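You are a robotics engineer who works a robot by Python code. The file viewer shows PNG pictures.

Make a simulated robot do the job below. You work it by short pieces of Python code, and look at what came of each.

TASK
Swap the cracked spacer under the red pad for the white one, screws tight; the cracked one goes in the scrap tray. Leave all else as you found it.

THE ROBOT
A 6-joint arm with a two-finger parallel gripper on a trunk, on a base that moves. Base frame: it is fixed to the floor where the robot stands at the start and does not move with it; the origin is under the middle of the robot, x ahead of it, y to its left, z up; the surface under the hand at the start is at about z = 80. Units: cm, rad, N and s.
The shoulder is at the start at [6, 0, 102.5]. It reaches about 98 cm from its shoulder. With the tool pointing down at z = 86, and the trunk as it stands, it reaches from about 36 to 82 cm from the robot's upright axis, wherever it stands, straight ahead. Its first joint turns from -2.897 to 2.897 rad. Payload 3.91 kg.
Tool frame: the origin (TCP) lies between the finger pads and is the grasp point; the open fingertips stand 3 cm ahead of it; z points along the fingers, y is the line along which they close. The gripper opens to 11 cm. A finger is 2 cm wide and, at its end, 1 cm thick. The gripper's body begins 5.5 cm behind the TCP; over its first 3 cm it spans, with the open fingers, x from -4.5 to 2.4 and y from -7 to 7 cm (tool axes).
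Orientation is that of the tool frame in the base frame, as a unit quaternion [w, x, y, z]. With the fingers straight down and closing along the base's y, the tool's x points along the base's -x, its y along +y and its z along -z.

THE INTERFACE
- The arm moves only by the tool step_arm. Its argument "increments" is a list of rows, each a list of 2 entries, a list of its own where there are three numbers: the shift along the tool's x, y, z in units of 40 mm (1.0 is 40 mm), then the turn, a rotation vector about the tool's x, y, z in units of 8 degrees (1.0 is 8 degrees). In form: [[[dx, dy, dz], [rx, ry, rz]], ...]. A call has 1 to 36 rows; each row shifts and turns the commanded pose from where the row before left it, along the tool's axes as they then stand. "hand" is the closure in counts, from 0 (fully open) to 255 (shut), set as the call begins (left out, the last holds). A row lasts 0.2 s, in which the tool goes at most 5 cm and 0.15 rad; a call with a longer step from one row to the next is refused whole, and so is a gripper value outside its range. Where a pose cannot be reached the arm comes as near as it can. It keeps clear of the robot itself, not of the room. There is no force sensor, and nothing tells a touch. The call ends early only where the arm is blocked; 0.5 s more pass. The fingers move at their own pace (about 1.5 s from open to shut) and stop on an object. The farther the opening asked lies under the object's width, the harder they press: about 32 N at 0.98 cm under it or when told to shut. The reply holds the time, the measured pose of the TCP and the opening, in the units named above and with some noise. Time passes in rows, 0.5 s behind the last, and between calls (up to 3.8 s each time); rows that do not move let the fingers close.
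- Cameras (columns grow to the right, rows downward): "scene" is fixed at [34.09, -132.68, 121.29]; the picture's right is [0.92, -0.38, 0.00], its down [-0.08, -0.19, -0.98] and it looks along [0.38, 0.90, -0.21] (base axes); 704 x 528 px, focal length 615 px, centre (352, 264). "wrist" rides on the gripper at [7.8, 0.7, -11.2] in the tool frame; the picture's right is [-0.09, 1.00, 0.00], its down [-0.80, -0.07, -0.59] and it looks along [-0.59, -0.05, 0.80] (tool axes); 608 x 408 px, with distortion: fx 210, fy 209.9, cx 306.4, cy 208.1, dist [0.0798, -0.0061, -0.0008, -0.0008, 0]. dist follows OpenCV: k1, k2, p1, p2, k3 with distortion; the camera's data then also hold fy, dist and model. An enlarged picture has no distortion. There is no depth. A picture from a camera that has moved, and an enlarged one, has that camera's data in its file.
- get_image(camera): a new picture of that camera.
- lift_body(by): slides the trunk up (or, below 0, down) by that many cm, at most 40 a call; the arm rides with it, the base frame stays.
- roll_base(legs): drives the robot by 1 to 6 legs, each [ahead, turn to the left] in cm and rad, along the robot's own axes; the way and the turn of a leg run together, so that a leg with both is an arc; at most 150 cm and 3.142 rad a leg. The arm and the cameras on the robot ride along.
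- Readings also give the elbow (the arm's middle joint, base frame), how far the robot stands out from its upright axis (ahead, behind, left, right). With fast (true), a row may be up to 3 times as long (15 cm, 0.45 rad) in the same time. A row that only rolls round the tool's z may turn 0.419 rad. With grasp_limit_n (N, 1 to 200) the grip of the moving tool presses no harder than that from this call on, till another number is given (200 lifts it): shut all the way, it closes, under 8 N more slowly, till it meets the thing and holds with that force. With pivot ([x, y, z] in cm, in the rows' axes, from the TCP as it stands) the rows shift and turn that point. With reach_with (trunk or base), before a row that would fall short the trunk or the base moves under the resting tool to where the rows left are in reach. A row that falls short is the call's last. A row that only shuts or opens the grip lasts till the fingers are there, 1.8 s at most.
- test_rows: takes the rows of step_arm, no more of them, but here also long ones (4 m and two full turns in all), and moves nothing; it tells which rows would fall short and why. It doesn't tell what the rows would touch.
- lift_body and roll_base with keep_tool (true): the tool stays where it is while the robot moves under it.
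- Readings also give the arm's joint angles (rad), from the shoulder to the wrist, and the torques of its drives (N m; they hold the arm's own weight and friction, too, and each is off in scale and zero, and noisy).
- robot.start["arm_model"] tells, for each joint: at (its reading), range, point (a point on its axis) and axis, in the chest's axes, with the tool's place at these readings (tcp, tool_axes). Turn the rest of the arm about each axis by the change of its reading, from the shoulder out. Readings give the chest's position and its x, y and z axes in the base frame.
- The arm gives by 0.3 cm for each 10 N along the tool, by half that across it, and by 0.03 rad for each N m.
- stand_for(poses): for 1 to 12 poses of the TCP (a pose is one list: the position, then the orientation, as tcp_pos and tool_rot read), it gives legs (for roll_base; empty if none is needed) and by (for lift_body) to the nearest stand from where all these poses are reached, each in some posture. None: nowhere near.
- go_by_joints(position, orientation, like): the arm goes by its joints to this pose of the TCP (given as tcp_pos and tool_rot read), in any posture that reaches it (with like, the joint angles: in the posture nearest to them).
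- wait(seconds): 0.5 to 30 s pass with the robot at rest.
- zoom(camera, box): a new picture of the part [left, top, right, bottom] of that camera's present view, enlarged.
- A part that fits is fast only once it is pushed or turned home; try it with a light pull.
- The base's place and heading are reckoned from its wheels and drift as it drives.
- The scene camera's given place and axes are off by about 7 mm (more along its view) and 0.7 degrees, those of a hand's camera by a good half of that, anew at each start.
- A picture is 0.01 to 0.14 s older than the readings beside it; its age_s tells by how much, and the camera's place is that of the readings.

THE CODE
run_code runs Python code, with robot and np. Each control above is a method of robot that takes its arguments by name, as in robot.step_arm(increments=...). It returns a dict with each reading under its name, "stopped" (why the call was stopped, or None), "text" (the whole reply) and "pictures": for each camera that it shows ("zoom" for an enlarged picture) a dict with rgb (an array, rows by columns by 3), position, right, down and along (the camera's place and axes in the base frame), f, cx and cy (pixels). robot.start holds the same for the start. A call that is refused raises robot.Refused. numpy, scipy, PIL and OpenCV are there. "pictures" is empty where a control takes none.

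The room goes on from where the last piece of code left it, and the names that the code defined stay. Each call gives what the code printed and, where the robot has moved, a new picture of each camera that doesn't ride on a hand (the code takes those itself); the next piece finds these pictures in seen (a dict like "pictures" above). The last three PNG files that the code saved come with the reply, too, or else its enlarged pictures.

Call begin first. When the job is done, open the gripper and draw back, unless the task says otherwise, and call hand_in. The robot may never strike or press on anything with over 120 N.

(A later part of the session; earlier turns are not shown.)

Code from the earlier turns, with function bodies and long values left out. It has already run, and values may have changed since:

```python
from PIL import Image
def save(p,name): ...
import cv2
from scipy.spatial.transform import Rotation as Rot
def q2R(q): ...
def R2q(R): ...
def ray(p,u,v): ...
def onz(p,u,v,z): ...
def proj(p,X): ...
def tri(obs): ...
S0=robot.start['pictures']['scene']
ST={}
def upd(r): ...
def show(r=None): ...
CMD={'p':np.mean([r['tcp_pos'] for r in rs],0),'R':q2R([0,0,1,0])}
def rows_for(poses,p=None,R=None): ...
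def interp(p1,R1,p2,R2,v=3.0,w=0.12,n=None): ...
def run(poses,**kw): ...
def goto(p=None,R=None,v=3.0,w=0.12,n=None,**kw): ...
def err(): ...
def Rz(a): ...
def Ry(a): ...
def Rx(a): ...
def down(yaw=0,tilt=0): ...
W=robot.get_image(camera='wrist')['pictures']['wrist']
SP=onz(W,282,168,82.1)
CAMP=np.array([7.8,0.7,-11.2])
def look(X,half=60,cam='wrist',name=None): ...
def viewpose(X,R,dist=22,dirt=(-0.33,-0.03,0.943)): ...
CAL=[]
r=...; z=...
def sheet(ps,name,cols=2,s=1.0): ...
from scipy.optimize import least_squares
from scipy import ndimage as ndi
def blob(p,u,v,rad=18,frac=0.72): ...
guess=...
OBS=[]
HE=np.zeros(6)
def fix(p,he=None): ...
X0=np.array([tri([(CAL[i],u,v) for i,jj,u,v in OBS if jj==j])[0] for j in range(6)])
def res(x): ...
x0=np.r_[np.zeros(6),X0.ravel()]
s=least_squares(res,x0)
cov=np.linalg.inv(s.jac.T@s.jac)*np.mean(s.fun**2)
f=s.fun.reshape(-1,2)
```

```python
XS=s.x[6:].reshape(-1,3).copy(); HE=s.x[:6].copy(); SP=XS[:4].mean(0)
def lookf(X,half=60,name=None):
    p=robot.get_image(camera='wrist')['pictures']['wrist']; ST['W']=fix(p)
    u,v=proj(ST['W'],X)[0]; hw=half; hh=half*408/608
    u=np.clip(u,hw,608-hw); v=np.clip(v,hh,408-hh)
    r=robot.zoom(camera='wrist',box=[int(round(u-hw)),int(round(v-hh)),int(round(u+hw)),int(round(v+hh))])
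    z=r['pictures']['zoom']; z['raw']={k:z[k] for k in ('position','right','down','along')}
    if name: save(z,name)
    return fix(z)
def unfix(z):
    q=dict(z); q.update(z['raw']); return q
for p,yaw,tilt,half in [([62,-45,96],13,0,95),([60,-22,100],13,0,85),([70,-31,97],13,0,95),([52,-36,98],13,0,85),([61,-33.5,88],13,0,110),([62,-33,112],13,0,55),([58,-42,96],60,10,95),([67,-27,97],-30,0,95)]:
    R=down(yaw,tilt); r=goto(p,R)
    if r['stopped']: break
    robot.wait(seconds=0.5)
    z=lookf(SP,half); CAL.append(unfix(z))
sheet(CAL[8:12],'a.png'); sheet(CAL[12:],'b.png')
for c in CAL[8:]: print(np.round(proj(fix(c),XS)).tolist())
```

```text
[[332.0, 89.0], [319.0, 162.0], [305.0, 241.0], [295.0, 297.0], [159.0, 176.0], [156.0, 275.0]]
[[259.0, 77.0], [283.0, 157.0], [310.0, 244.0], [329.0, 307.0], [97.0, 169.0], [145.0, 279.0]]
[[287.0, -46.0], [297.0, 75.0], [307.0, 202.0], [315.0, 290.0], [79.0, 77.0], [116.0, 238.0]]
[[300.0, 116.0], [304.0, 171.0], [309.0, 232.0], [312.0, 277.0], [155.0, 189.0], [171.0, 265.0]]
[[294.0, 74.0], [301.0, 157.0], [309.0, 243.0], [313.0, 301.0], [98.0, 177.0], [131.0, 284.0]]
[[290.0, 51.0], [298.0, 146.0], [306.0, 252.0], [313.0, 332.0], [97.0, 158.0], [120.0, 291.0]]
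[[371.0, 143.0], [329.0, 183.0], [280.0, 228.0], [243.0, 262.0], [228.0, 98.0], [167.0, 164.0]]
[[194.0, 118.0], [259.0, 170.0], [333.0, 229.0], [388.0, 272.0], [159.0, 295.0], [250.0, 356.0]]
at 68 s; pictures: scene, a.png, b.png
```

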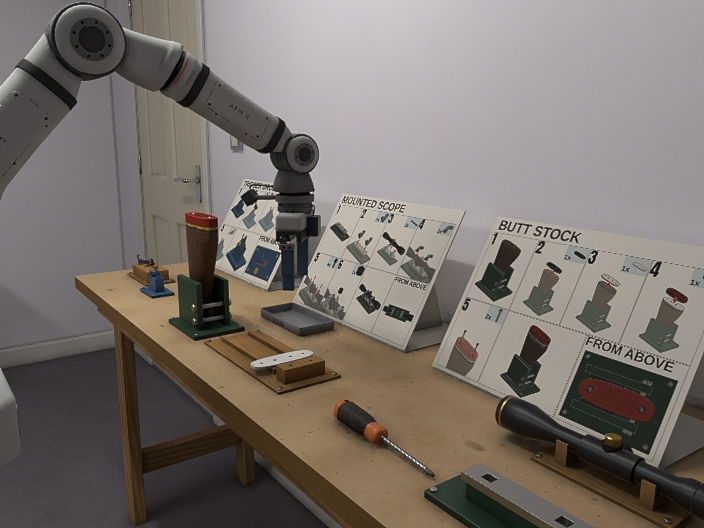

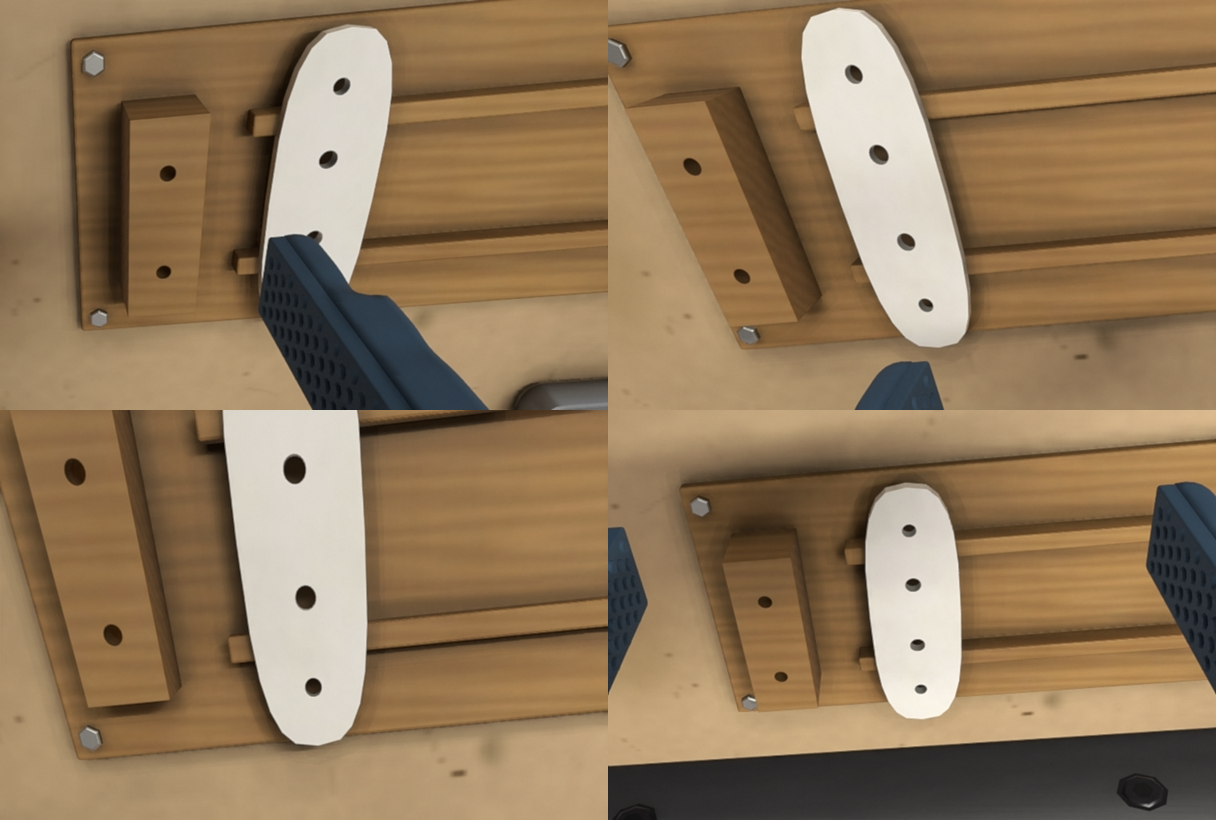

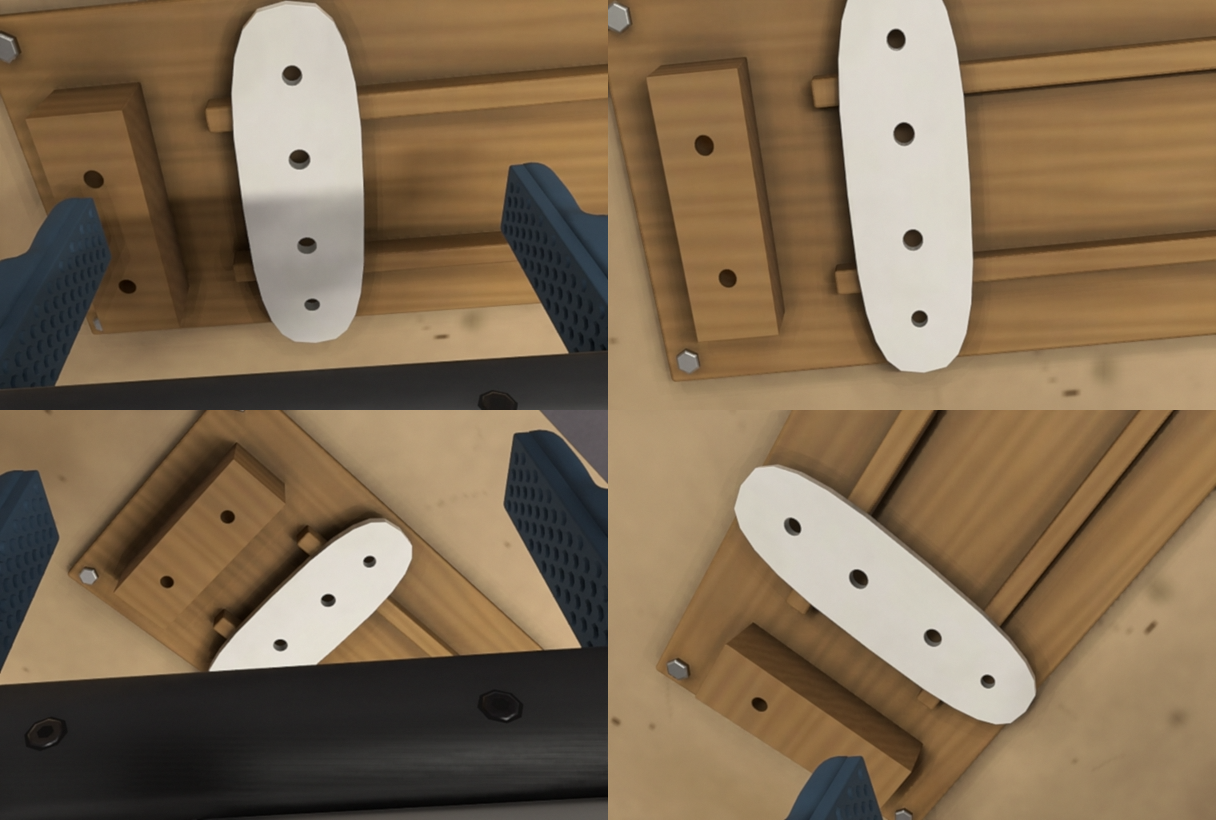

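```python
g2=[[(342,86),(328,159),None,None,(168,173),(164,272)],
[(246,74),(271,154),(298,242),(318,305),(84,167),(134,276)],
[None,(294,59),(305,187),(313,277),(74,61),(113,224)],
[(301,120),(305,175),(309,235),(313,279),(157,192),(173,267)],
[(292,75),(299,159),(307,245),(312,304),(94,179),(127,287)],
[(288,39),(296,133),(305,239),(311,319),(96,145),(120,278)],
[(369,151),(328,190),(280,235),None,(227,107),(167,171)],
[(185,116),(250,168),(325,227),(380,271),(151,294),None]]
OBS=[o for o in OBS if o[0]<8]
for i,g in enumerate(g2):
    for j,uv in enumerate(g):
        if uv: 
            u,v,ax=blob(CAL[8+i],*uv,rad=19 if i==2 else 15); OBS.append((8+i,j,u,v))
s=least_squares(res,x0); print('after',np.sqrt(np.mean(s.fun**2))); print(s.x[:3],np.degrees(s.x[3:6])); print(s.x[6:].reshape(-1,3))
cov=np.linalg.inv(s.jac.T@s.jac)*np.mean(s.fun**2); print(np.sqrt(np.diag(cov))[:9])
f=s.fun.reshape(-1,2)
for i in range(16): print(i,np.round([f[k] for k,o in enumerate(OBS) if o[0]==i],1).tolist())
# with per-view pose noise
def res2(x):
    X=x[6:24].reshape(-1,3); D=x[24:].reshape(-1,6)
    P=[fix(c,x[:6]+D[i]) for i,c in enumerate(CAL)]
    return np.concatenate([(proj(P[i],X[j])[0]-[u,v])/0.2 for i,j,u,v in OBS]+[(D/[.03,.03,.03,.001,.001,.001]).ravel(),x[:6]/[.4,.4,.6,.008,.008,.008]])
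s2=least_squares(res2,np.r_[s.x,np.zeros(96)]); print(s2.x[:3],np.degrees(s2.x[3:6])); print(s2.x[6:24].reshape(-1,3)); print(s2.x[24:].reshape(-1,6)*[1,1,1,57,57,57]); print(np.sqrt(np.mean(s2.fun[:2*len(OBS)]**2))*.2)
print(np.sqrt(np.diag(np.linalg.inv(s2.jac.T@s2.jac)))[:9])
```

```text
after 1.4501741081805524
[-0.191  0.245 -0.636] [-0.497  0.544 -0.402]
[[ 58.065 -34.064  82.558]
 [ 60.589 -33.454  82.557]
 [ 63.687 -32.703  82.583]
 [ 66.207 -32.094  82.578]
 [ 61.645 -39.535  83.695]
 [ 65.511 -38.596  83.717]]
[0.026 0.032 0.042 0.001 0.001 0.001 0.015 0.014 0.052]
0 [[-2.8, -1.8], [-2.5, -1.2], [-2.2, -0.7], [-2.1, -0.6], [-3.3, -0.9], [-2.7, -0.7]]
1 [[-0.9, -1.1], [-0.8, -0.9], [-0.7, -0.6], [-0.6, -0.8], [-1.0, -0.8], [-0.8, -0.7]]
2 [[-2.1, -1.4], [-1.9, -1.6], [-1.5, -1.6], [-1.3, -2.0], [-0.7, -1.3], [-0.5, -1.6]]
3 [[-0.8, -0.9], [-1.1, -0.9], [-0.9, -0.7], [-0.9, -0.9], [-1.0, -0.2], [-1.0, -0.1]]
4 [[-0.8, 3.5], [-0.8, 3.3], [-0.5, 3.5], [-0.2, 3.3]]
5 [[-0.5, -0.9], [-0.2, -0.7], [0.2, -0.3], [0.4, -0.3], [-0.2, -0.5], [0.0, -0.3]]
6 [[2.6, 0.5], [2.2, 0.6], [1.8, 1.0], [1.5, 1.1], [1.9, -0.3], [1.3, 0.2]]
7 [[-0.5, -2.0], [-0.5, -1.9], [-0.4, -1.8], [-0.5, -1.9], [-0.1, -1.8], [-0.2, -1.9]]
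8 [[1.3, 1.7], [1.1, 1.7], [1.7, 2.0], [1.6, 1.8]]
9 [[1.0, -0.6], [1.1, -0.7], [1.0, -0.8], [1.1, -1.0], [1.7, -0.4], [1.5, -0.8]]
10 [[-0.2, -0.4], [-0.3, 0.1], [-0.4, 0.1], [-0.8, -1.2], [-0.8, -0.7]]
11 [[-0.5, 0.1], [-0.4, 0.0], [-0.2, 0.1], [-0.1, -0.1], [-0.0, 0.6], [0.1, 0.4]]
12 [[2.2, 2.7], [2.1, 2.5], [1.9, 2.3], [1.8, 1.9], [2.3, 2.8], [2.2, 2.2]]
13 [[-0.4, 2.8], [-0.3, 2.2], [-0.3, 2.1], [-0.3, 1.8], [0.2, 2.5], [0.3, 2.0]]
14 [[2.6, -2.1], [2.3, -2.1], [2.2, -1.9], [2.7, -1.5], [2.6, -1.4]]
15 [[-0.1, -1.0], [-0.1, -1.1], [-0.4, -1.1], [-0.4, -1.1], [-0.0, -1.5]]
[-0.232  0.282 -0.532] [-0.252  0.622 -0.297]
[[ 58.059 -34.051  82.412]
 [ 60.587 -33.442  82.408]
 [ 63.694 -32.693  82.41 ]
 [ 66.225 -32.085  82.404]
 [ 61.648 -39.552  83.512]
 [ 65.532 -38.615  83.517]]
[[-0.046 -0.01  -0.08   0.029 -0.058 -0.013]
 [-0.007  0.016 -0.014 -0.013 -0.001 -0.051]
 [-0.043 -0.064  0.044  0.1   -0.035 -0.014]
 [-0.016 -0.01  -0.009  0.036 -0.032  0.001]
 [-0.017  0.051  0.031 -0.089 -0.034  0.031]
 [-0.004 -0.012 -0.054  0.024  0.022 -0.012]
 [ 0.038 -0.019  0.069  0.013  0.053  0.019]
 [-0.013 -0.022  0.004  0.044 -0.034  0.007]
 [ 0.011  0.025  0.003 -0.044  0.018 -0.001]
 [ 0.015 -0.003  0.023 -0.     0.054 -0.001]
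 [-0.006  0.027 -0.024 -0.031 -0.071  0.072]
 [-0.008  0.008 -0.011 -0.016 -0.006 -0.057]
 [ 0.06   0.028 -0.003 -0.023  0.062  0.035]
 [-0.015  0.04   0.03  -0.125 -0.032 -0.022]
 [ 0.053 -0.031 -0.029  0.064  0.099 -0.013]
 [-0.004 -0.022  0.019  0.029  0.005  0.015]]
0.07692226947027081
[0.032 0.05  0.067 0.001 0.001 0.001 0.017 0.018 0.073]
at 68 s; pictures: none, as the robot has not moved
```

```python
HE=s2.x[:6].copy(); XS=s2.x[6:24].reshape(-1,3).copy(); SP=XS[:4].mean(0)
d=XS[3]-XS[0]; YB=np.degrees(np.arctan2(d[1],d[0])); print('spacer yaw',YB,np.linalg.norm(d),np.linalg.norm(XS[2]-XS[1]))
goto([58,-25,116],down(13))
PADC=np.array([53.5,0,104.])
PV=[]
for yaw,tilt,dist in [(13,0,22),(13,20,22),(103,0,22),(-60,0,22)]:
    R=down(yaw,tilt); p=viewpose(PADC,R,dist); print(p); r=goto(p,R); robot.wait(seconds=0.5)
    PV.append(lookf(PADC,75))
sheet(PV,'a.png')
```

```text
spacer yaw 13.534359844344207 8.399450687817618 3.1964553324961433
[ 54.032   0.082 113.556]
[ 57.185   0.81  112.796]
[ 53.418   0.532 113.556]
[ 53.734  -0.485 113.556]
at 84 s; pictures: scene, a.png
```

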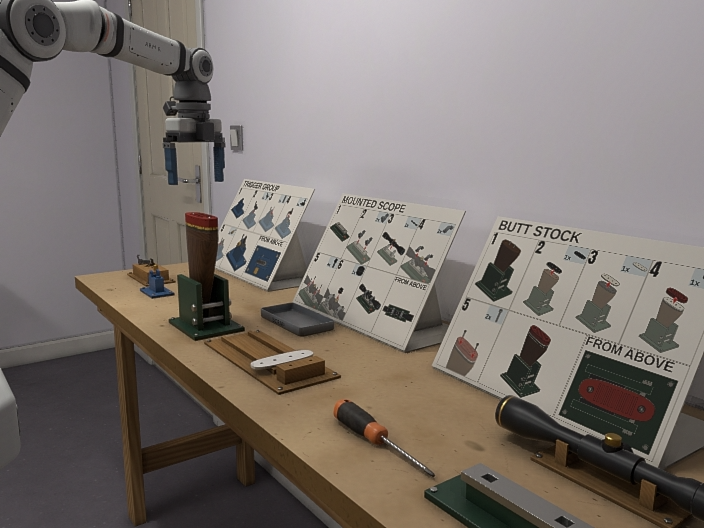

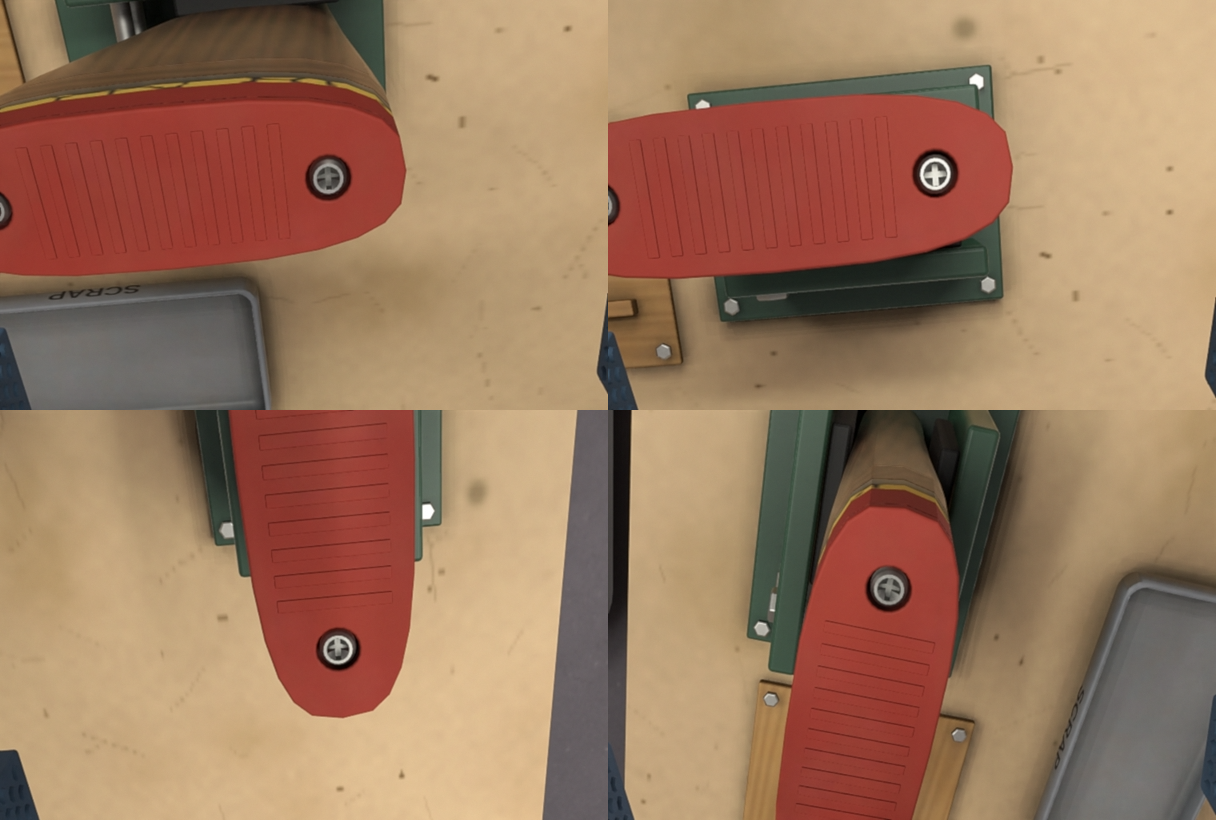

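```python
B,e=tri([(PV[0],328,177),(PV[1],327,173.5),(PV[2],338,239),(PV[3],280.5,179)]); print(B,e)
EN=np.array([np.cos(np.radians(YB)),np.sin(np.radians(YB)),0]); ET=np.array([-EN[1],EN[0],0]); EZ=np.array([0,0,1.])
A=B-8.4*ET; print(A, onz(PV[1],-4,204,B[2]))
PADC=(A+B)/2
PV2=[];ZA=[];ZB=[]
for yaw,tilt,dist in [(13.5,20,22),(13.5,0,22),(103.5,10,22),(-76.5,-10,24)]:
    R=down(yaw,tilt); p=viewpose(PADC,R,dist); print(p); r=goto(p,R); robot.wait(seconds=0.5)
    PV2.append(lookf(PADC,90)); ZA.append(lookf(A,35)); ZB.append(lookf(B,35))
sheet(PV2,'a.png'); sheet(ZA,'b.png'); sheet(ZB,'c.png')
```

```text
[ 52.619   0.475 104.765] [0.059, 0.15, 0.095, 0.019]
[ 54.585  -7.692 104.765] [ 54.69   -7.496 104.765]
[ 57.28   -2.767 113.561]
[ 54.133  -3.522 114.321]
[ 53.13   -1.472 114.082]
[ 53.129  -1.553 116.012]
at 100 s; pictures: scene, a.png, b.png, c.png
```

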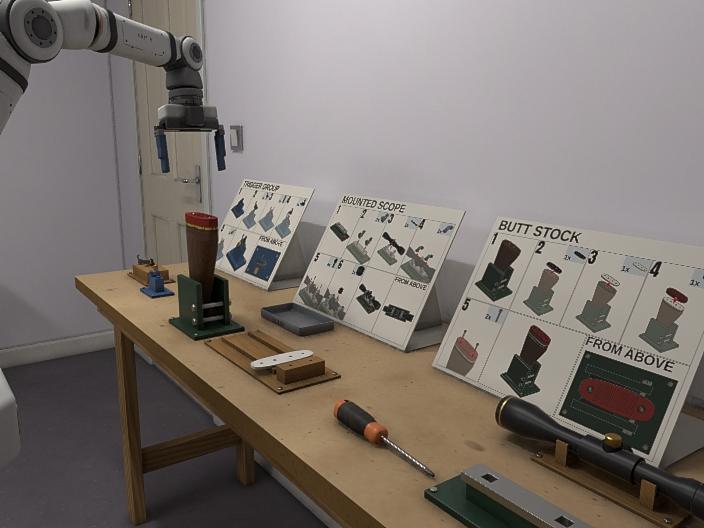

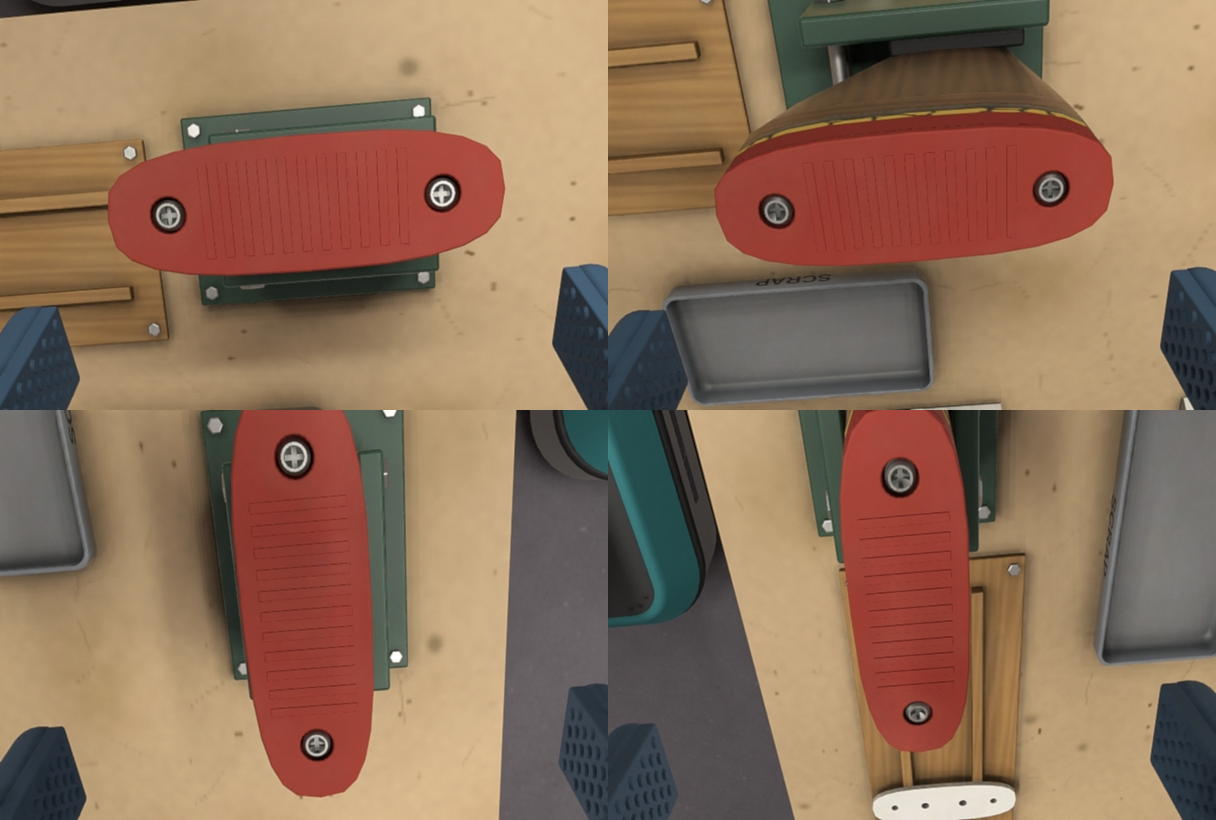

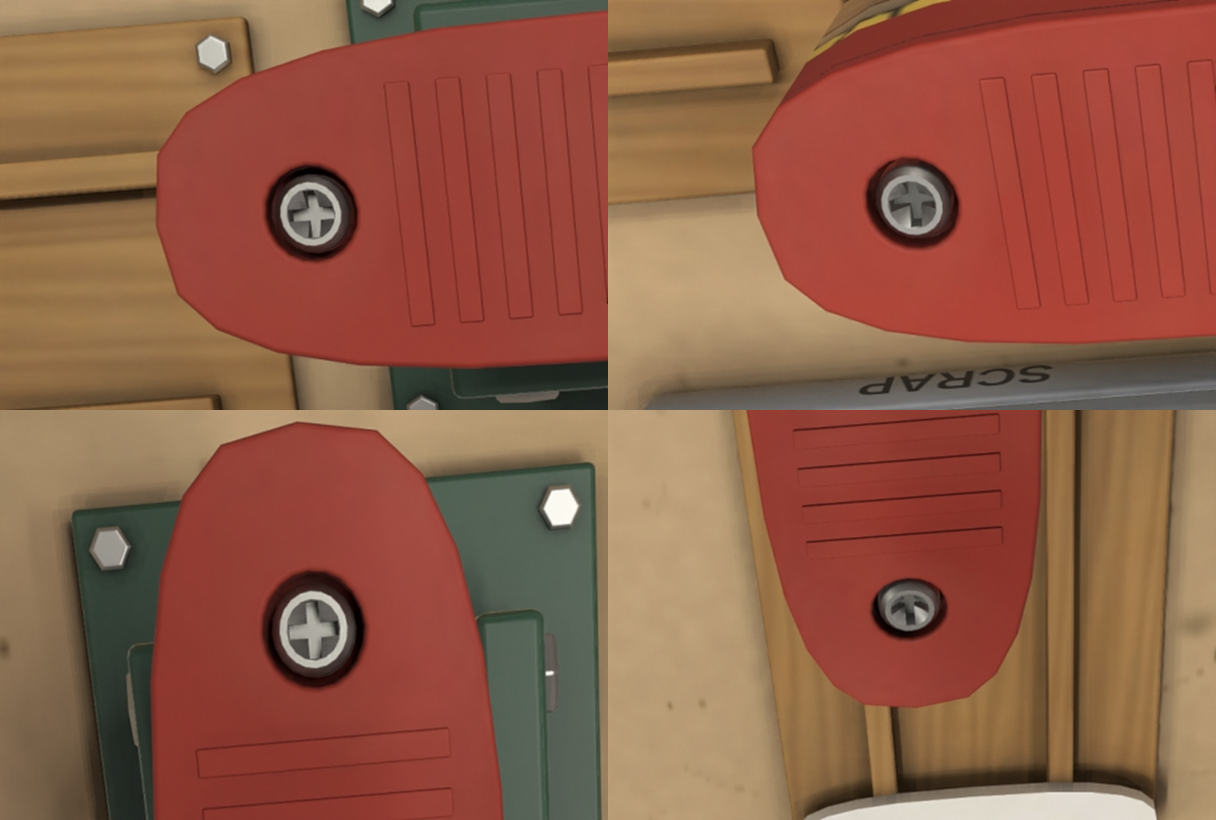

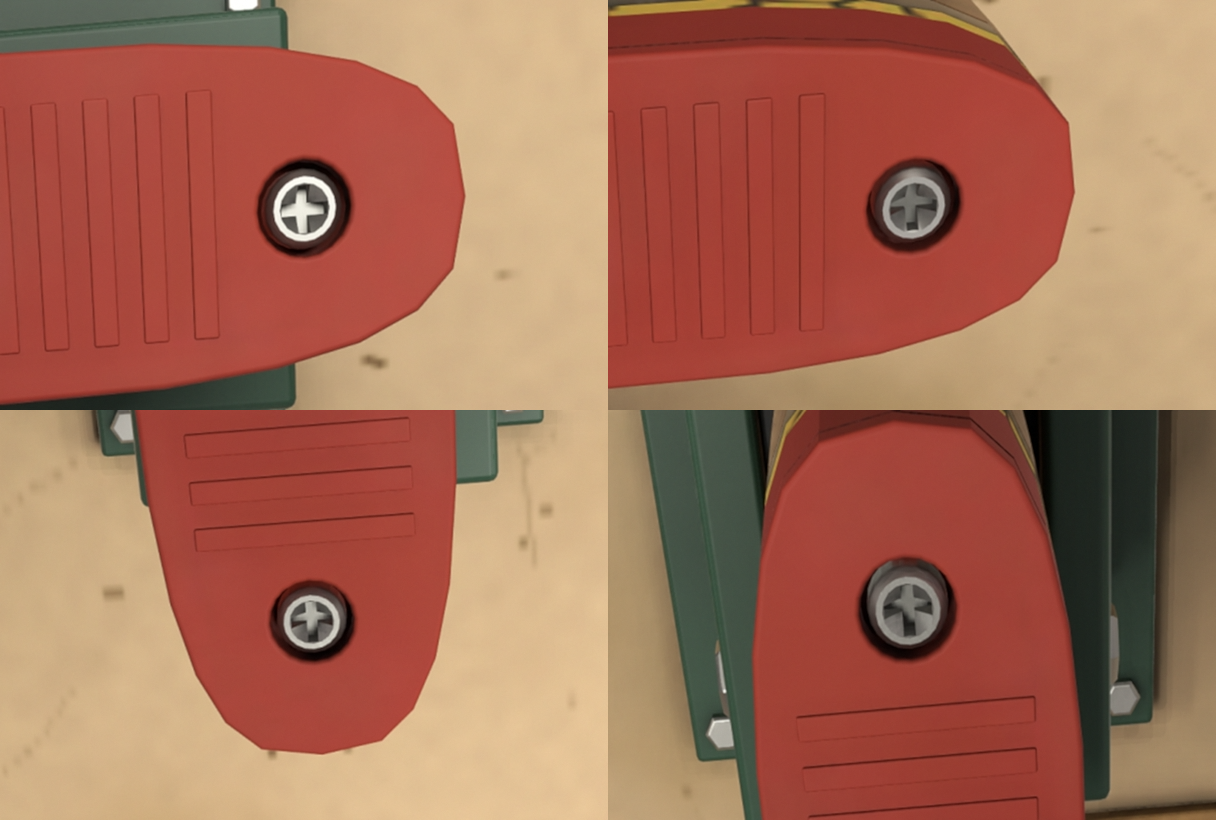

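```python
A,e=tri([(ZA[0],310.5,214),(ZA[1],303.5,203),(ZA[2],313.5,219),(ZA[3],301.5,198.5)]); print(A,e)
B,e=tri([(ZB[0],304,208.5),(ZB[1],305.5,207),(ZB[2],311.5,212),(ZB[3],300,201.5)]); print(B,e)
A2,e=tri([(ZA[0],311,213.5),(ZA[1],304,203),(ZA[2],314,219.5),(ZA[3],301,199.5)]); 
print(np.linalg.norm(A-B),np.degrees(np.arctan2(*(B-A)[[1,0]]))-90)
print('head ring dia',np.linalg.norm(onz(ZB[0],273,208,B[2])-onz(ZB[0],335,208,B[2])),'bore',np.linalg.norm(onz(ZB[0],258,208,B[2])-onz(ZB[0],351,208,B[2])))
print('pad L',np.linalg.norm(onz(PV2[0],108,218,B[2])-onz(PV2[0],505,188,B[2])),'W',np.linalg.norm(onz(PV2[0],302,133,B[2])-onz(PV2[0],311,274,B[2])))
PADC=(A+B)/2
goto([56,-20,118],down(13.5))
DC=np.array([66.3,-62,81.6])
DV=[]
goto([62,-55,112],down(13.5))
for yaw,tilt,dist in [(13.5,20,32),(13.5,-15,32),(-60,0,32)]:
    R=down(yaw,tilt); p=viewpose(DC,R,dist); print(p); r=goto(p,R); robot.wait(seconds=0.5)
    DV.append(lookf(DC,100))
sheet(DV+[ST['W']],'a.png')
```

```text
[ 54.556  -7.614 104.838] [0.113, 0.066, 0.084, 0.039]
[ 52.606   0.482 104.87 ] [0.11, 0.036, 0.075, 0.032]
8.32820637749599 13.543523711206802
head ring dia 0.7197766711693072 bore 1.0796547664087375
pad L 11.999653728032676 W 4.076993279257261
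[ 70.028 -60.837 100.391]
[ 58.863 -63.518  99.228]
[ 65.143 -59.475 100.59 ]
at 114 s; pictures: scene, a.png
```

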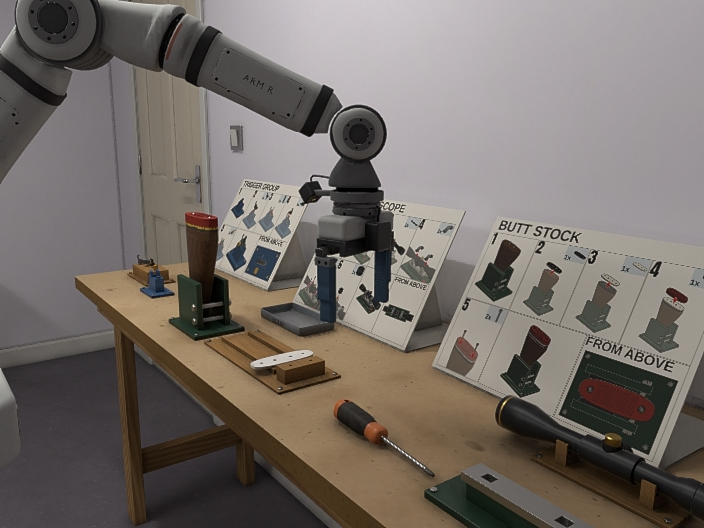

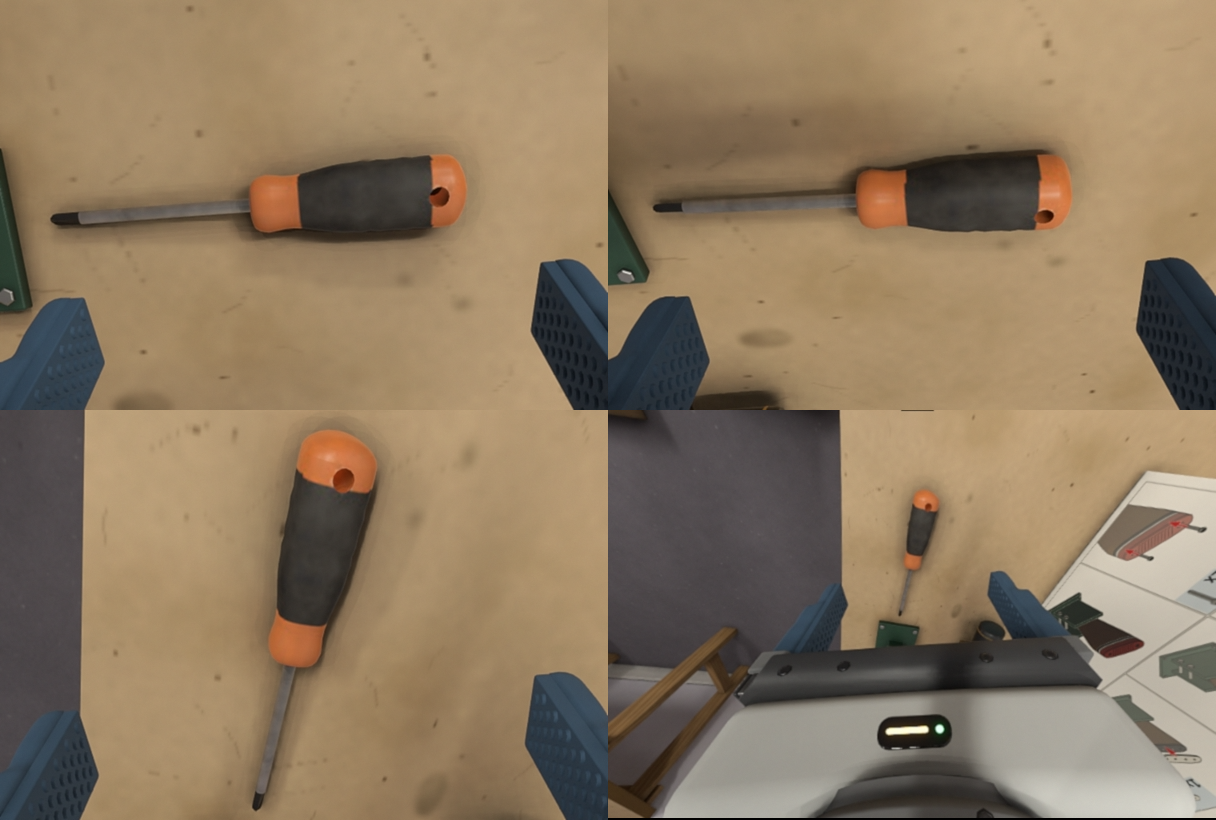

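```python
TIP0,e=tri([(DV[0],51,219),(DV[1],45,208),(DV[2],256,400)]); print('tip',TIP0,e)
J0,e=tri([(DV[0],79,217.5),(DV[1],74,207),(DV[2],259.5,384)]); print('tipbase',J0,e)
N0,e=tri([(DV[0],250,205.5),(DV[1],249,200)]); print('neck',N0,e)
BUTT0,e=tri([(DV[0],467,190),(DV[1],464,191)]); print('butt',BUTT0,e)
ax=(TIP0-BUTT0); print(np.linalg.norm(ax),ax/np.linalg.norm(ax),np.degrees(np.arctan2(ax[1],ax[0])))
ax=(J0-N0); print(np.linalg.norm(ax),ax/np.linalg.norm(ax),np.degrees(np.arctan2(ax[1],ax[0])))
for u,v1,v2 in [(265,176,232),(300,174,230),(340,164,232),(380,159,231),(430,156,227),(450,155,224)]:
    a=onz(DV[0],u,v1,81.8);b=onz(DV[0],u+3,v2,81.8); print(u,np.linalg.norm(a-b),(a+b)/2,np.linalg.norm((a+b)/2-BUTT0))
print('table spots',tri([(DV[0],432,92),(DV[1],364,147)]),tri([(DV[0],200,134),(DV[1],188,122)]),tri([(DV[0],143,352),(DV[1],152,311)]))
E1=onz(DV[2],84.5,5,80);E2=onz(DV[2],80,295,80); print(E1,E2,E1@EN,E2@EN)
print('n,t of things',{k:(round(v@EN,1),round(v@ET,1)) for k,v in dict(A=A,B=B,SP=SP,tip=TIP0,butt=BUTT0,block=XS[4],chest=np.array(ST['r']['chest position'])).items()})
AM=robot.start['arm_model']
def fk(q,chest=None,allp=False):
    R=np.eye(3);t=np.zeros(3);pts=[]
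    for i in range(7):
        a=np.array(AM['axis'][i]);pt=np.array(AM['point'][i]); pts.append(R@pt+t)
        if np.linalg.norm(a)<.5: continue
        Ri=Rot.from_rotvec(a/np.linalg.norm(a)*(q[i]-AM['at'][i])).as_matrix()
        t=t+R@(pt-Ri@pt); R=R@Ri
    C=np.array(ST['r']['chest axes']).T; c=np.array(ST['r']['chest position']) if chest is None else chest
    if allp: return [c+C@p for p in pts]
    return c+C@(R@np.array(AM['tcp'])+t), C@R@np.array(AM['tool_axes']).T
def ik(p,R,q0=None,chest=None):
    q0=np.array(ST['r']['joint angles'] if q0 is None else q0,float); idx=[0,1,3,4,5,6]
    def f(x):
        q=np.zeros(7);q[idx]=x; pp,RR=fk(q,chest); return np.r_[pp-p,20*Rot.from_matrix(RR@R.T).as_rotvec()]
    s=least_squares(f,q0[idx]); q=np.zeros(7);q[idx]=s.x; return q,np.linalg.norm(s.fun)
print(fk(ST['r']['joint angles']),ST['p'],ST['R'])
```

```text
tip [ 69.205 -74.631  80.736] [0.1, 0.05, 0.053]
tipbase [ 68.851 -73.191  80.951] [0.151, 0.064, 0.145]
neck [ 66.976 -64.622  81.16 ] [0.011, 0.011]
butt [ 64.626 -54.416  81.682] [0.039, 0.039]
20.74844307576405 [ 0.221 -0.974 -0.046] -77.23821659210286
8.774638420180818 [ 0.214 -0.977 -0.024] -77.65408090948483
265 2.586872133113403 [ 66.783 -63.76   81.8  ] 9.589885507958286
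300 2.5811258565505057 [ 66.424 -62.105  81.8  ] 7.896761223495575
340 3.1208318374525743 [ 65.946 -60.234  81.8  ] 5.966517738738535
380 3.294942964919107 [ 65.511 -58.367  81.8  ] 4.049817769912728
430 3.240381133409867 [ 64.977 -56.045  81.8  ] 1.6701312338081264
450 3.1448758880765526 [ 64.737 -55.127  81.8  ] 0.7285713944270081
table spots (array([ 61.422, -58.837,  84.583]), [1.54, 1.54]) (array([ 64.031, -67.71 ,  79.948]), [0.061, 0.061]) (array([ 75.259, -69.375,  81.067]), [0.132, 0.132])
[ 54.341 -59.055  80.   ] [ 57.653 -72.788  80.   ] 39.011365303191056 39.01778617358158
n,t of things {'A': (np.float64(51.3), np.float64(-20.2)), 'B': (np.float64(51.3), np.float64(-11.8)), 'SP': (np.float64(52.7), np.float64(-46.7)), 'tip': (np.float64(49.8), np.float64(-88.8)), 'butt': (np.float64(50.1), np.float64(-68.0)), 'block': (np.float64(50.7), np.float64(-52.9)), 'chest': (np.float64(-6.4), np.float64(-39.3))}
(array([ 64.967, -59.436, 100.774]), array([[-0.504,  0.864,  0.004],
       [ 0.864,  0.504, -0.004],
       [-0.005,  0.001, -1.   ]])) [ 65.05 -59.54 100.8 ] [[-0.504  0.864  0.001]
 [ 0.864  0.504 -0.005]
 [-0.005 -0.001 -1.   ]]
at 114 s; pictures: none, as the robot has not moved
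```

```python
def W3(n,t,z): return n*EN+t*ET+z*EZ
def NT(X): X=np.asarray(X); return np.array([X@EN,X@ET,X[2]])
def Rfrom(z,x):
    z=np.asarray(z,float);z=z/np.linalg.norm(z); x=np.asarray(x,float);x=x-z*(x@z);x/=np.linalg.norm(x); return np.stack([x,np.cross(z,x),z],1)
rng=np.random.default_rng(0)
for t in (-62,-66,-72):
  for ang in (0,-15,-30):
    for up in (1,-1):
        zz=Rz(ang)@EN*np.cos(np.radians(2.6))-EZ*np.sin(np.radians(2.6)); R=Rfrom(zz,up*EZ); p=W3(42.7,t,81.5); sols=[]
        for k in range(25):
            q0=np.array([0.8,0.5,0,2.0,0,0,0])+rng.normal(size=7)*[.2,.2,0,.2,2,1,2]
            q,e=ik(p,R,q0); q=(q+np.pi)%(2*np.pi)-np.pi
            rg=np.array(AM['range'])
            if e<1e-3 and np.all(q>=rg[:,0]-1e-9)&np.all(q<=rg[:,1]+1e-9) and not any(np.allclose(q,s_,atol=.01) for s_ in sols): sols.append(q)
        print(t,ang,up,[np.round(q,2).tolist() for q in sols])
```

```text
-62 0 1 [[0.79, 1.04, 0.0, 2.32, -0.79, -1.68, 2.99], [0.79, 1.04, 0.0, 2.32, 2.35, 1.68, -0.15]]
-62 0 -1 [[0.79, 1.04, 0.0, 2.32, -0.79, -1.68, -0.15], [0.79, 1.04, 0.0, 2.32, 2.35, 1.68, 2.99]]
-62 -15 1 [[0.65, 1.05, 0.0, 2.39, 2.75, 1.81, -0.11]]
-62 -15 -1 [[0.65, 1.05, 0.0, 2.39, -0.39, -1.81, -0.12]]
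-62 -30 1 []
-62 -30 -1 [[0.46, 1.06, 0.0, 2.41, 0.07, -1.86, 0.02]]
-66 0 1 [[0.87, 1.03, 0.0, 2.24, 2.27, 1.61, -0.1]]
-66 0 -1 [[0.87, 1.03, 0.0, 2.24, -0.87, -1.61, -0.1]]
-66 -15 1 [[0.75, 1.04, 0.0, 2.33, 2.65, 1.73, -0.11]]
-66 -15 -1 [[0.75, 1.04, 0.0, 2.33, -0.49, -1.73, -0.11]]
-66 -30 1 []
-66 -30 -1 [[0.58, 1.05, 0.0, 2.37, -0.06, -1.8, -0.01]]
-72 0 1 [[0.97, 1.04, 0.0, 2.11, 2.18, 1.53, -0.01]]
-72 0 -1 [[0.97, 1.04, 0.0, 2.11, -0.97, -1.53, -0.01]]
-72 -15 1 [[0.87, 1.03, 0.0, 2.22, 2.54, 1.61, -0.06]]
-72 -15 -1 [[0.87, 1.03, 0.0, 2.22, -0.61, -1.61, -0.06]]
-72 -30 1 []
-72 -30 -1 [[0.73, 1.03, 0.0, 2.27, -0.2, -1.69, -0.03]]
at 114 s; pictures: none, as the robot has not moved
```

```python
def cnt(w): return int(np.clip(round(255*(1-w/11.0)),0,255))
def Rmeas():
    return ST['R']
def settle(p,R,it=3,tol=0.04,**kw):
    for k in range(it):
        e=np.asarray(p)-ST['p']; w=Rot.from_matrix(R@ST['R'].T).as_rotvec()
        if np.linalg.norm(e)<tol and np.linalg.norm(w)<0.004: break
        r=goto(CMD['p']+0.8*e,Rot.from_rotvec(0.7*w).as_matrix()@CMD['R'],n=2,**kw)
        if r['stopped']: break
    return np.asarray(p)-ST['p']
def grip(w=None,n=3,**kw):
    return run([(CMD['p'],CMD['R'])]*n,hand=(255 if w is None else cnt(w)),**kw)
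def szoom(X,half=60,name=None):
    u,v=proj(SC,X)[0]; hw=half; hh=half*.75
    u=np.clip(u,hw,704-hw); v=np.clip(v,hh,528-hh)
    z=robot.zoom(camera='scene',box=[int(round(u-hw)),int(round(v-hh)),int(round(u+hw)),int(round(v+hh))])['pictures']['zoom']
    if name: save(z,name)
    return fix(z,SE)
SE=np.zeros(6); SC=fix(S0,SE)
DAX0=(TIP0-BUTT0)/np.linalg.norm(TIP0-BUTT0)
G0=BUTT0+5.5*DAX0; G0[2]=83.45; YD0=-77.4
goto(G0+[0,0,8],down(YD0),hand=cnt(7))
goto(G0+[0,0,3.5],down(YD0)); print(settle(G0+[0,0,3.5],down(YD0)))
z1=lookf(G0-[0,0,2],110); z2=szoom(G0,80); sheet([z1,z2],'a.png'); show()
```

```text
[-0.06  -0.025  0.02 ]
t 117.9 tcp [65.9, -59.75, 86.93] rot [-0.001, 0.625, 0.781, -0.002] w 6.97 stopped None 
  q [0.6, 0.768, 0.0, 1.513, -0.005, 0.866, 0.993] tau [0.4, -24.12, -0.28, -7.62, 0.01, -0.03, 0.0]
at 118 s; pictures: scene, a.png
```

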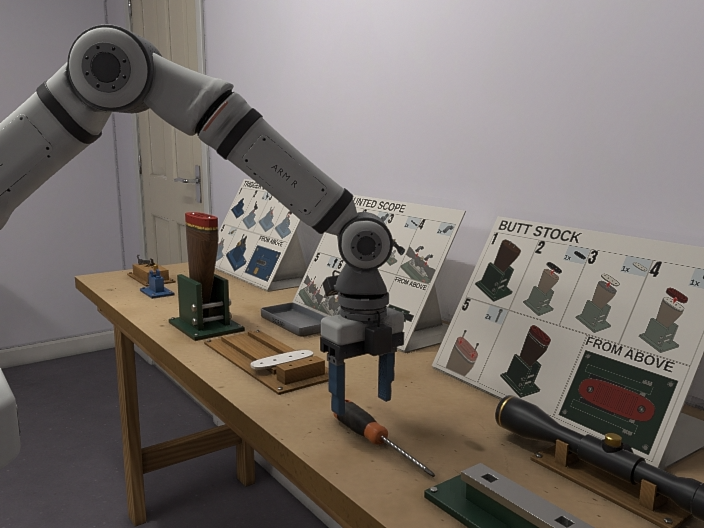

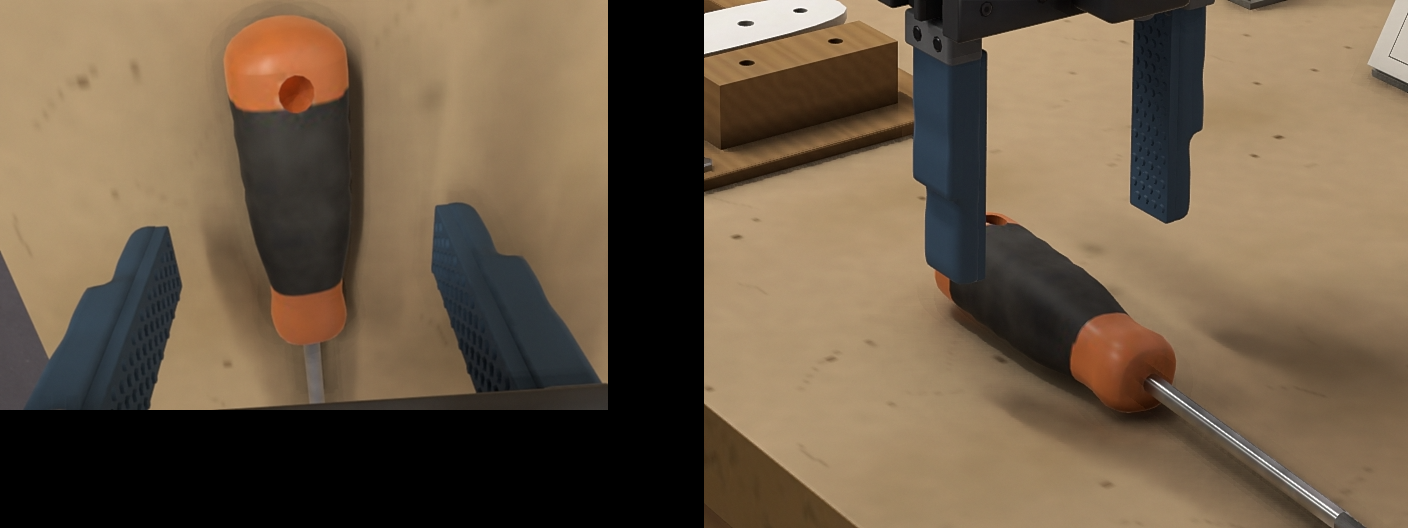

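```python
def rawscene(box):
    return robot.zoom(camera='scene',box=box)['pictures']['zoom']
c1=rawscene([240,335,340,410]); c2=rawscene([160,185,260,260]); c3=rawscene([370,420,470,495])
save(c1,'a.png');save(c2,'b.png');save(c3,'c.png'); print(c1['f'],c2['f'])
```

```text
4327.9 4327.9
at 118 s; pictures: a.png, b.png, c.png
```

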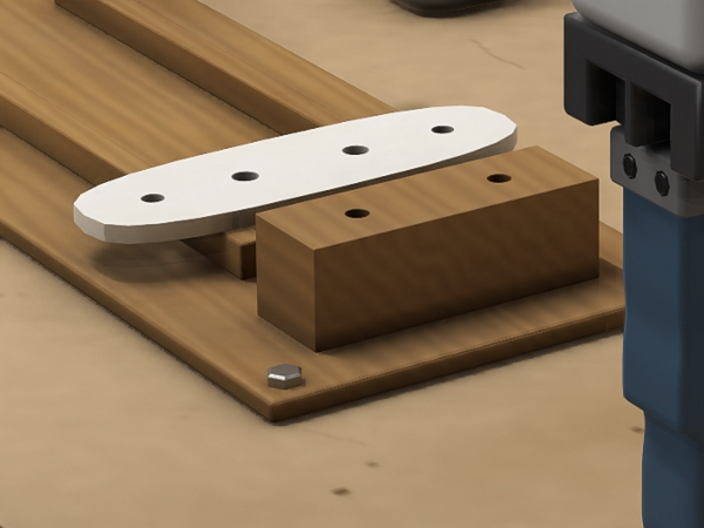

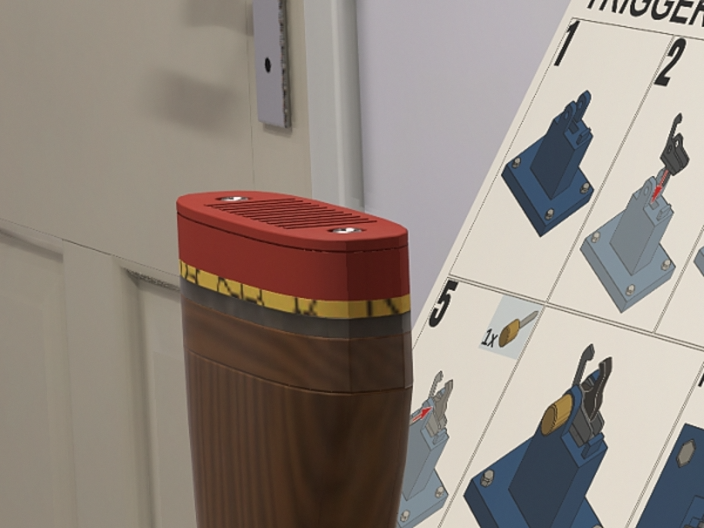

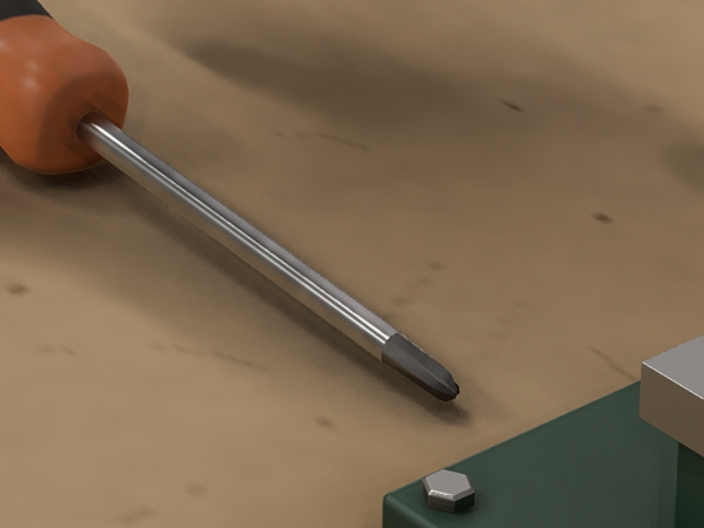

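```python
SOBS=[(c1,XS[0],153,198),(c1,XS[1],245,176.5),(c1,XS[2],355,150),(c1,XS[3],442,129.5),(c1,XS[4],357,213),(c1,XS[5],498.5,178),(c2,A,346,230.5),(c2,B,233.5,200),(c3,TIP0,452,391)]
def rs_(x): return np.r_[np.concatenate([proj(fix(c,x),X)[0]-[u,v] for c,X,u,v in SOBS]),x/[1,1,1,.02,.02,.02]]
s3=least_squares(rs_,np.zeros(6)); print(s3.x,s3.fun[:-6].reshape(-1,2).round(1).tolist())
SE=s3.x; SC=fix(S0,SE)
# layer heights along the near end of the stack
c2f=fix(c2,SE); Pn=A-1.83*ET
for v in (243,251,298,317,337):
    o,d=ray(c2f,380,v); k=((Pn-o)@ET)/(d@ET); print(v,NT(o+k*d))
goto(G0,down(YD0),v=1.0); print(settle(G0,down(YD0)))
r=grip(None,n=6); show()
z1=lookf(G0-[0,0,2],110)
goto(G0+[0,0,4],v=1); show(); z2=szoom(G0,80); z3=lookf(G0+[0,0,2],110); sheet([z1,z3,z2],'a.png')
```

```text
[-0.114 -0.391 -1.416 -0.001  0.001 -0.002] [[0.3, 0.7], [0.3, 0.1], [0.0, 0.0], [-0.3, -0.2], [-0.6, -0.6], [-1.1, -1.3], [-0.4, 0.8], [1.0, -0.0], [0.6, 0.5]]
243 [ 51.509 -22.001 104.684]
251 [ 51.497 -22.001 104.454]
298 [ 51.432 -22.001 103.098]
317 [ 51.405 -22.001 102.548]
337 [ 51.377 -22.001 101.968]
[0.08  0.055 0.07 ]
t 123.2 tcp [65.8, -59.81, 83.42] rot [0.0, 0.626, 0.78, -0.003] w 3.24 stopped None 
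  q [0.6, 0.817, 0.0, 1.524, -0.007, 0.801, 0.997] tau [0.17, -24.29, -0.51, -6.83, 0.0, 0.12, -0.01]
t 124.7 tcp [65.66, -59.82, 87.75] rot [-0.001, 0.626, 0.78, -0.003] w 3.24 stopped None 
  q [0.602, 0.752, 0.0, 1.517, -0.005, 0.876, 0.995] tau [0.49, -23.85, -0.45, -8.14, -0.03, 0.06, -0.04]
at 125 s; pictures: scene, a.png
```

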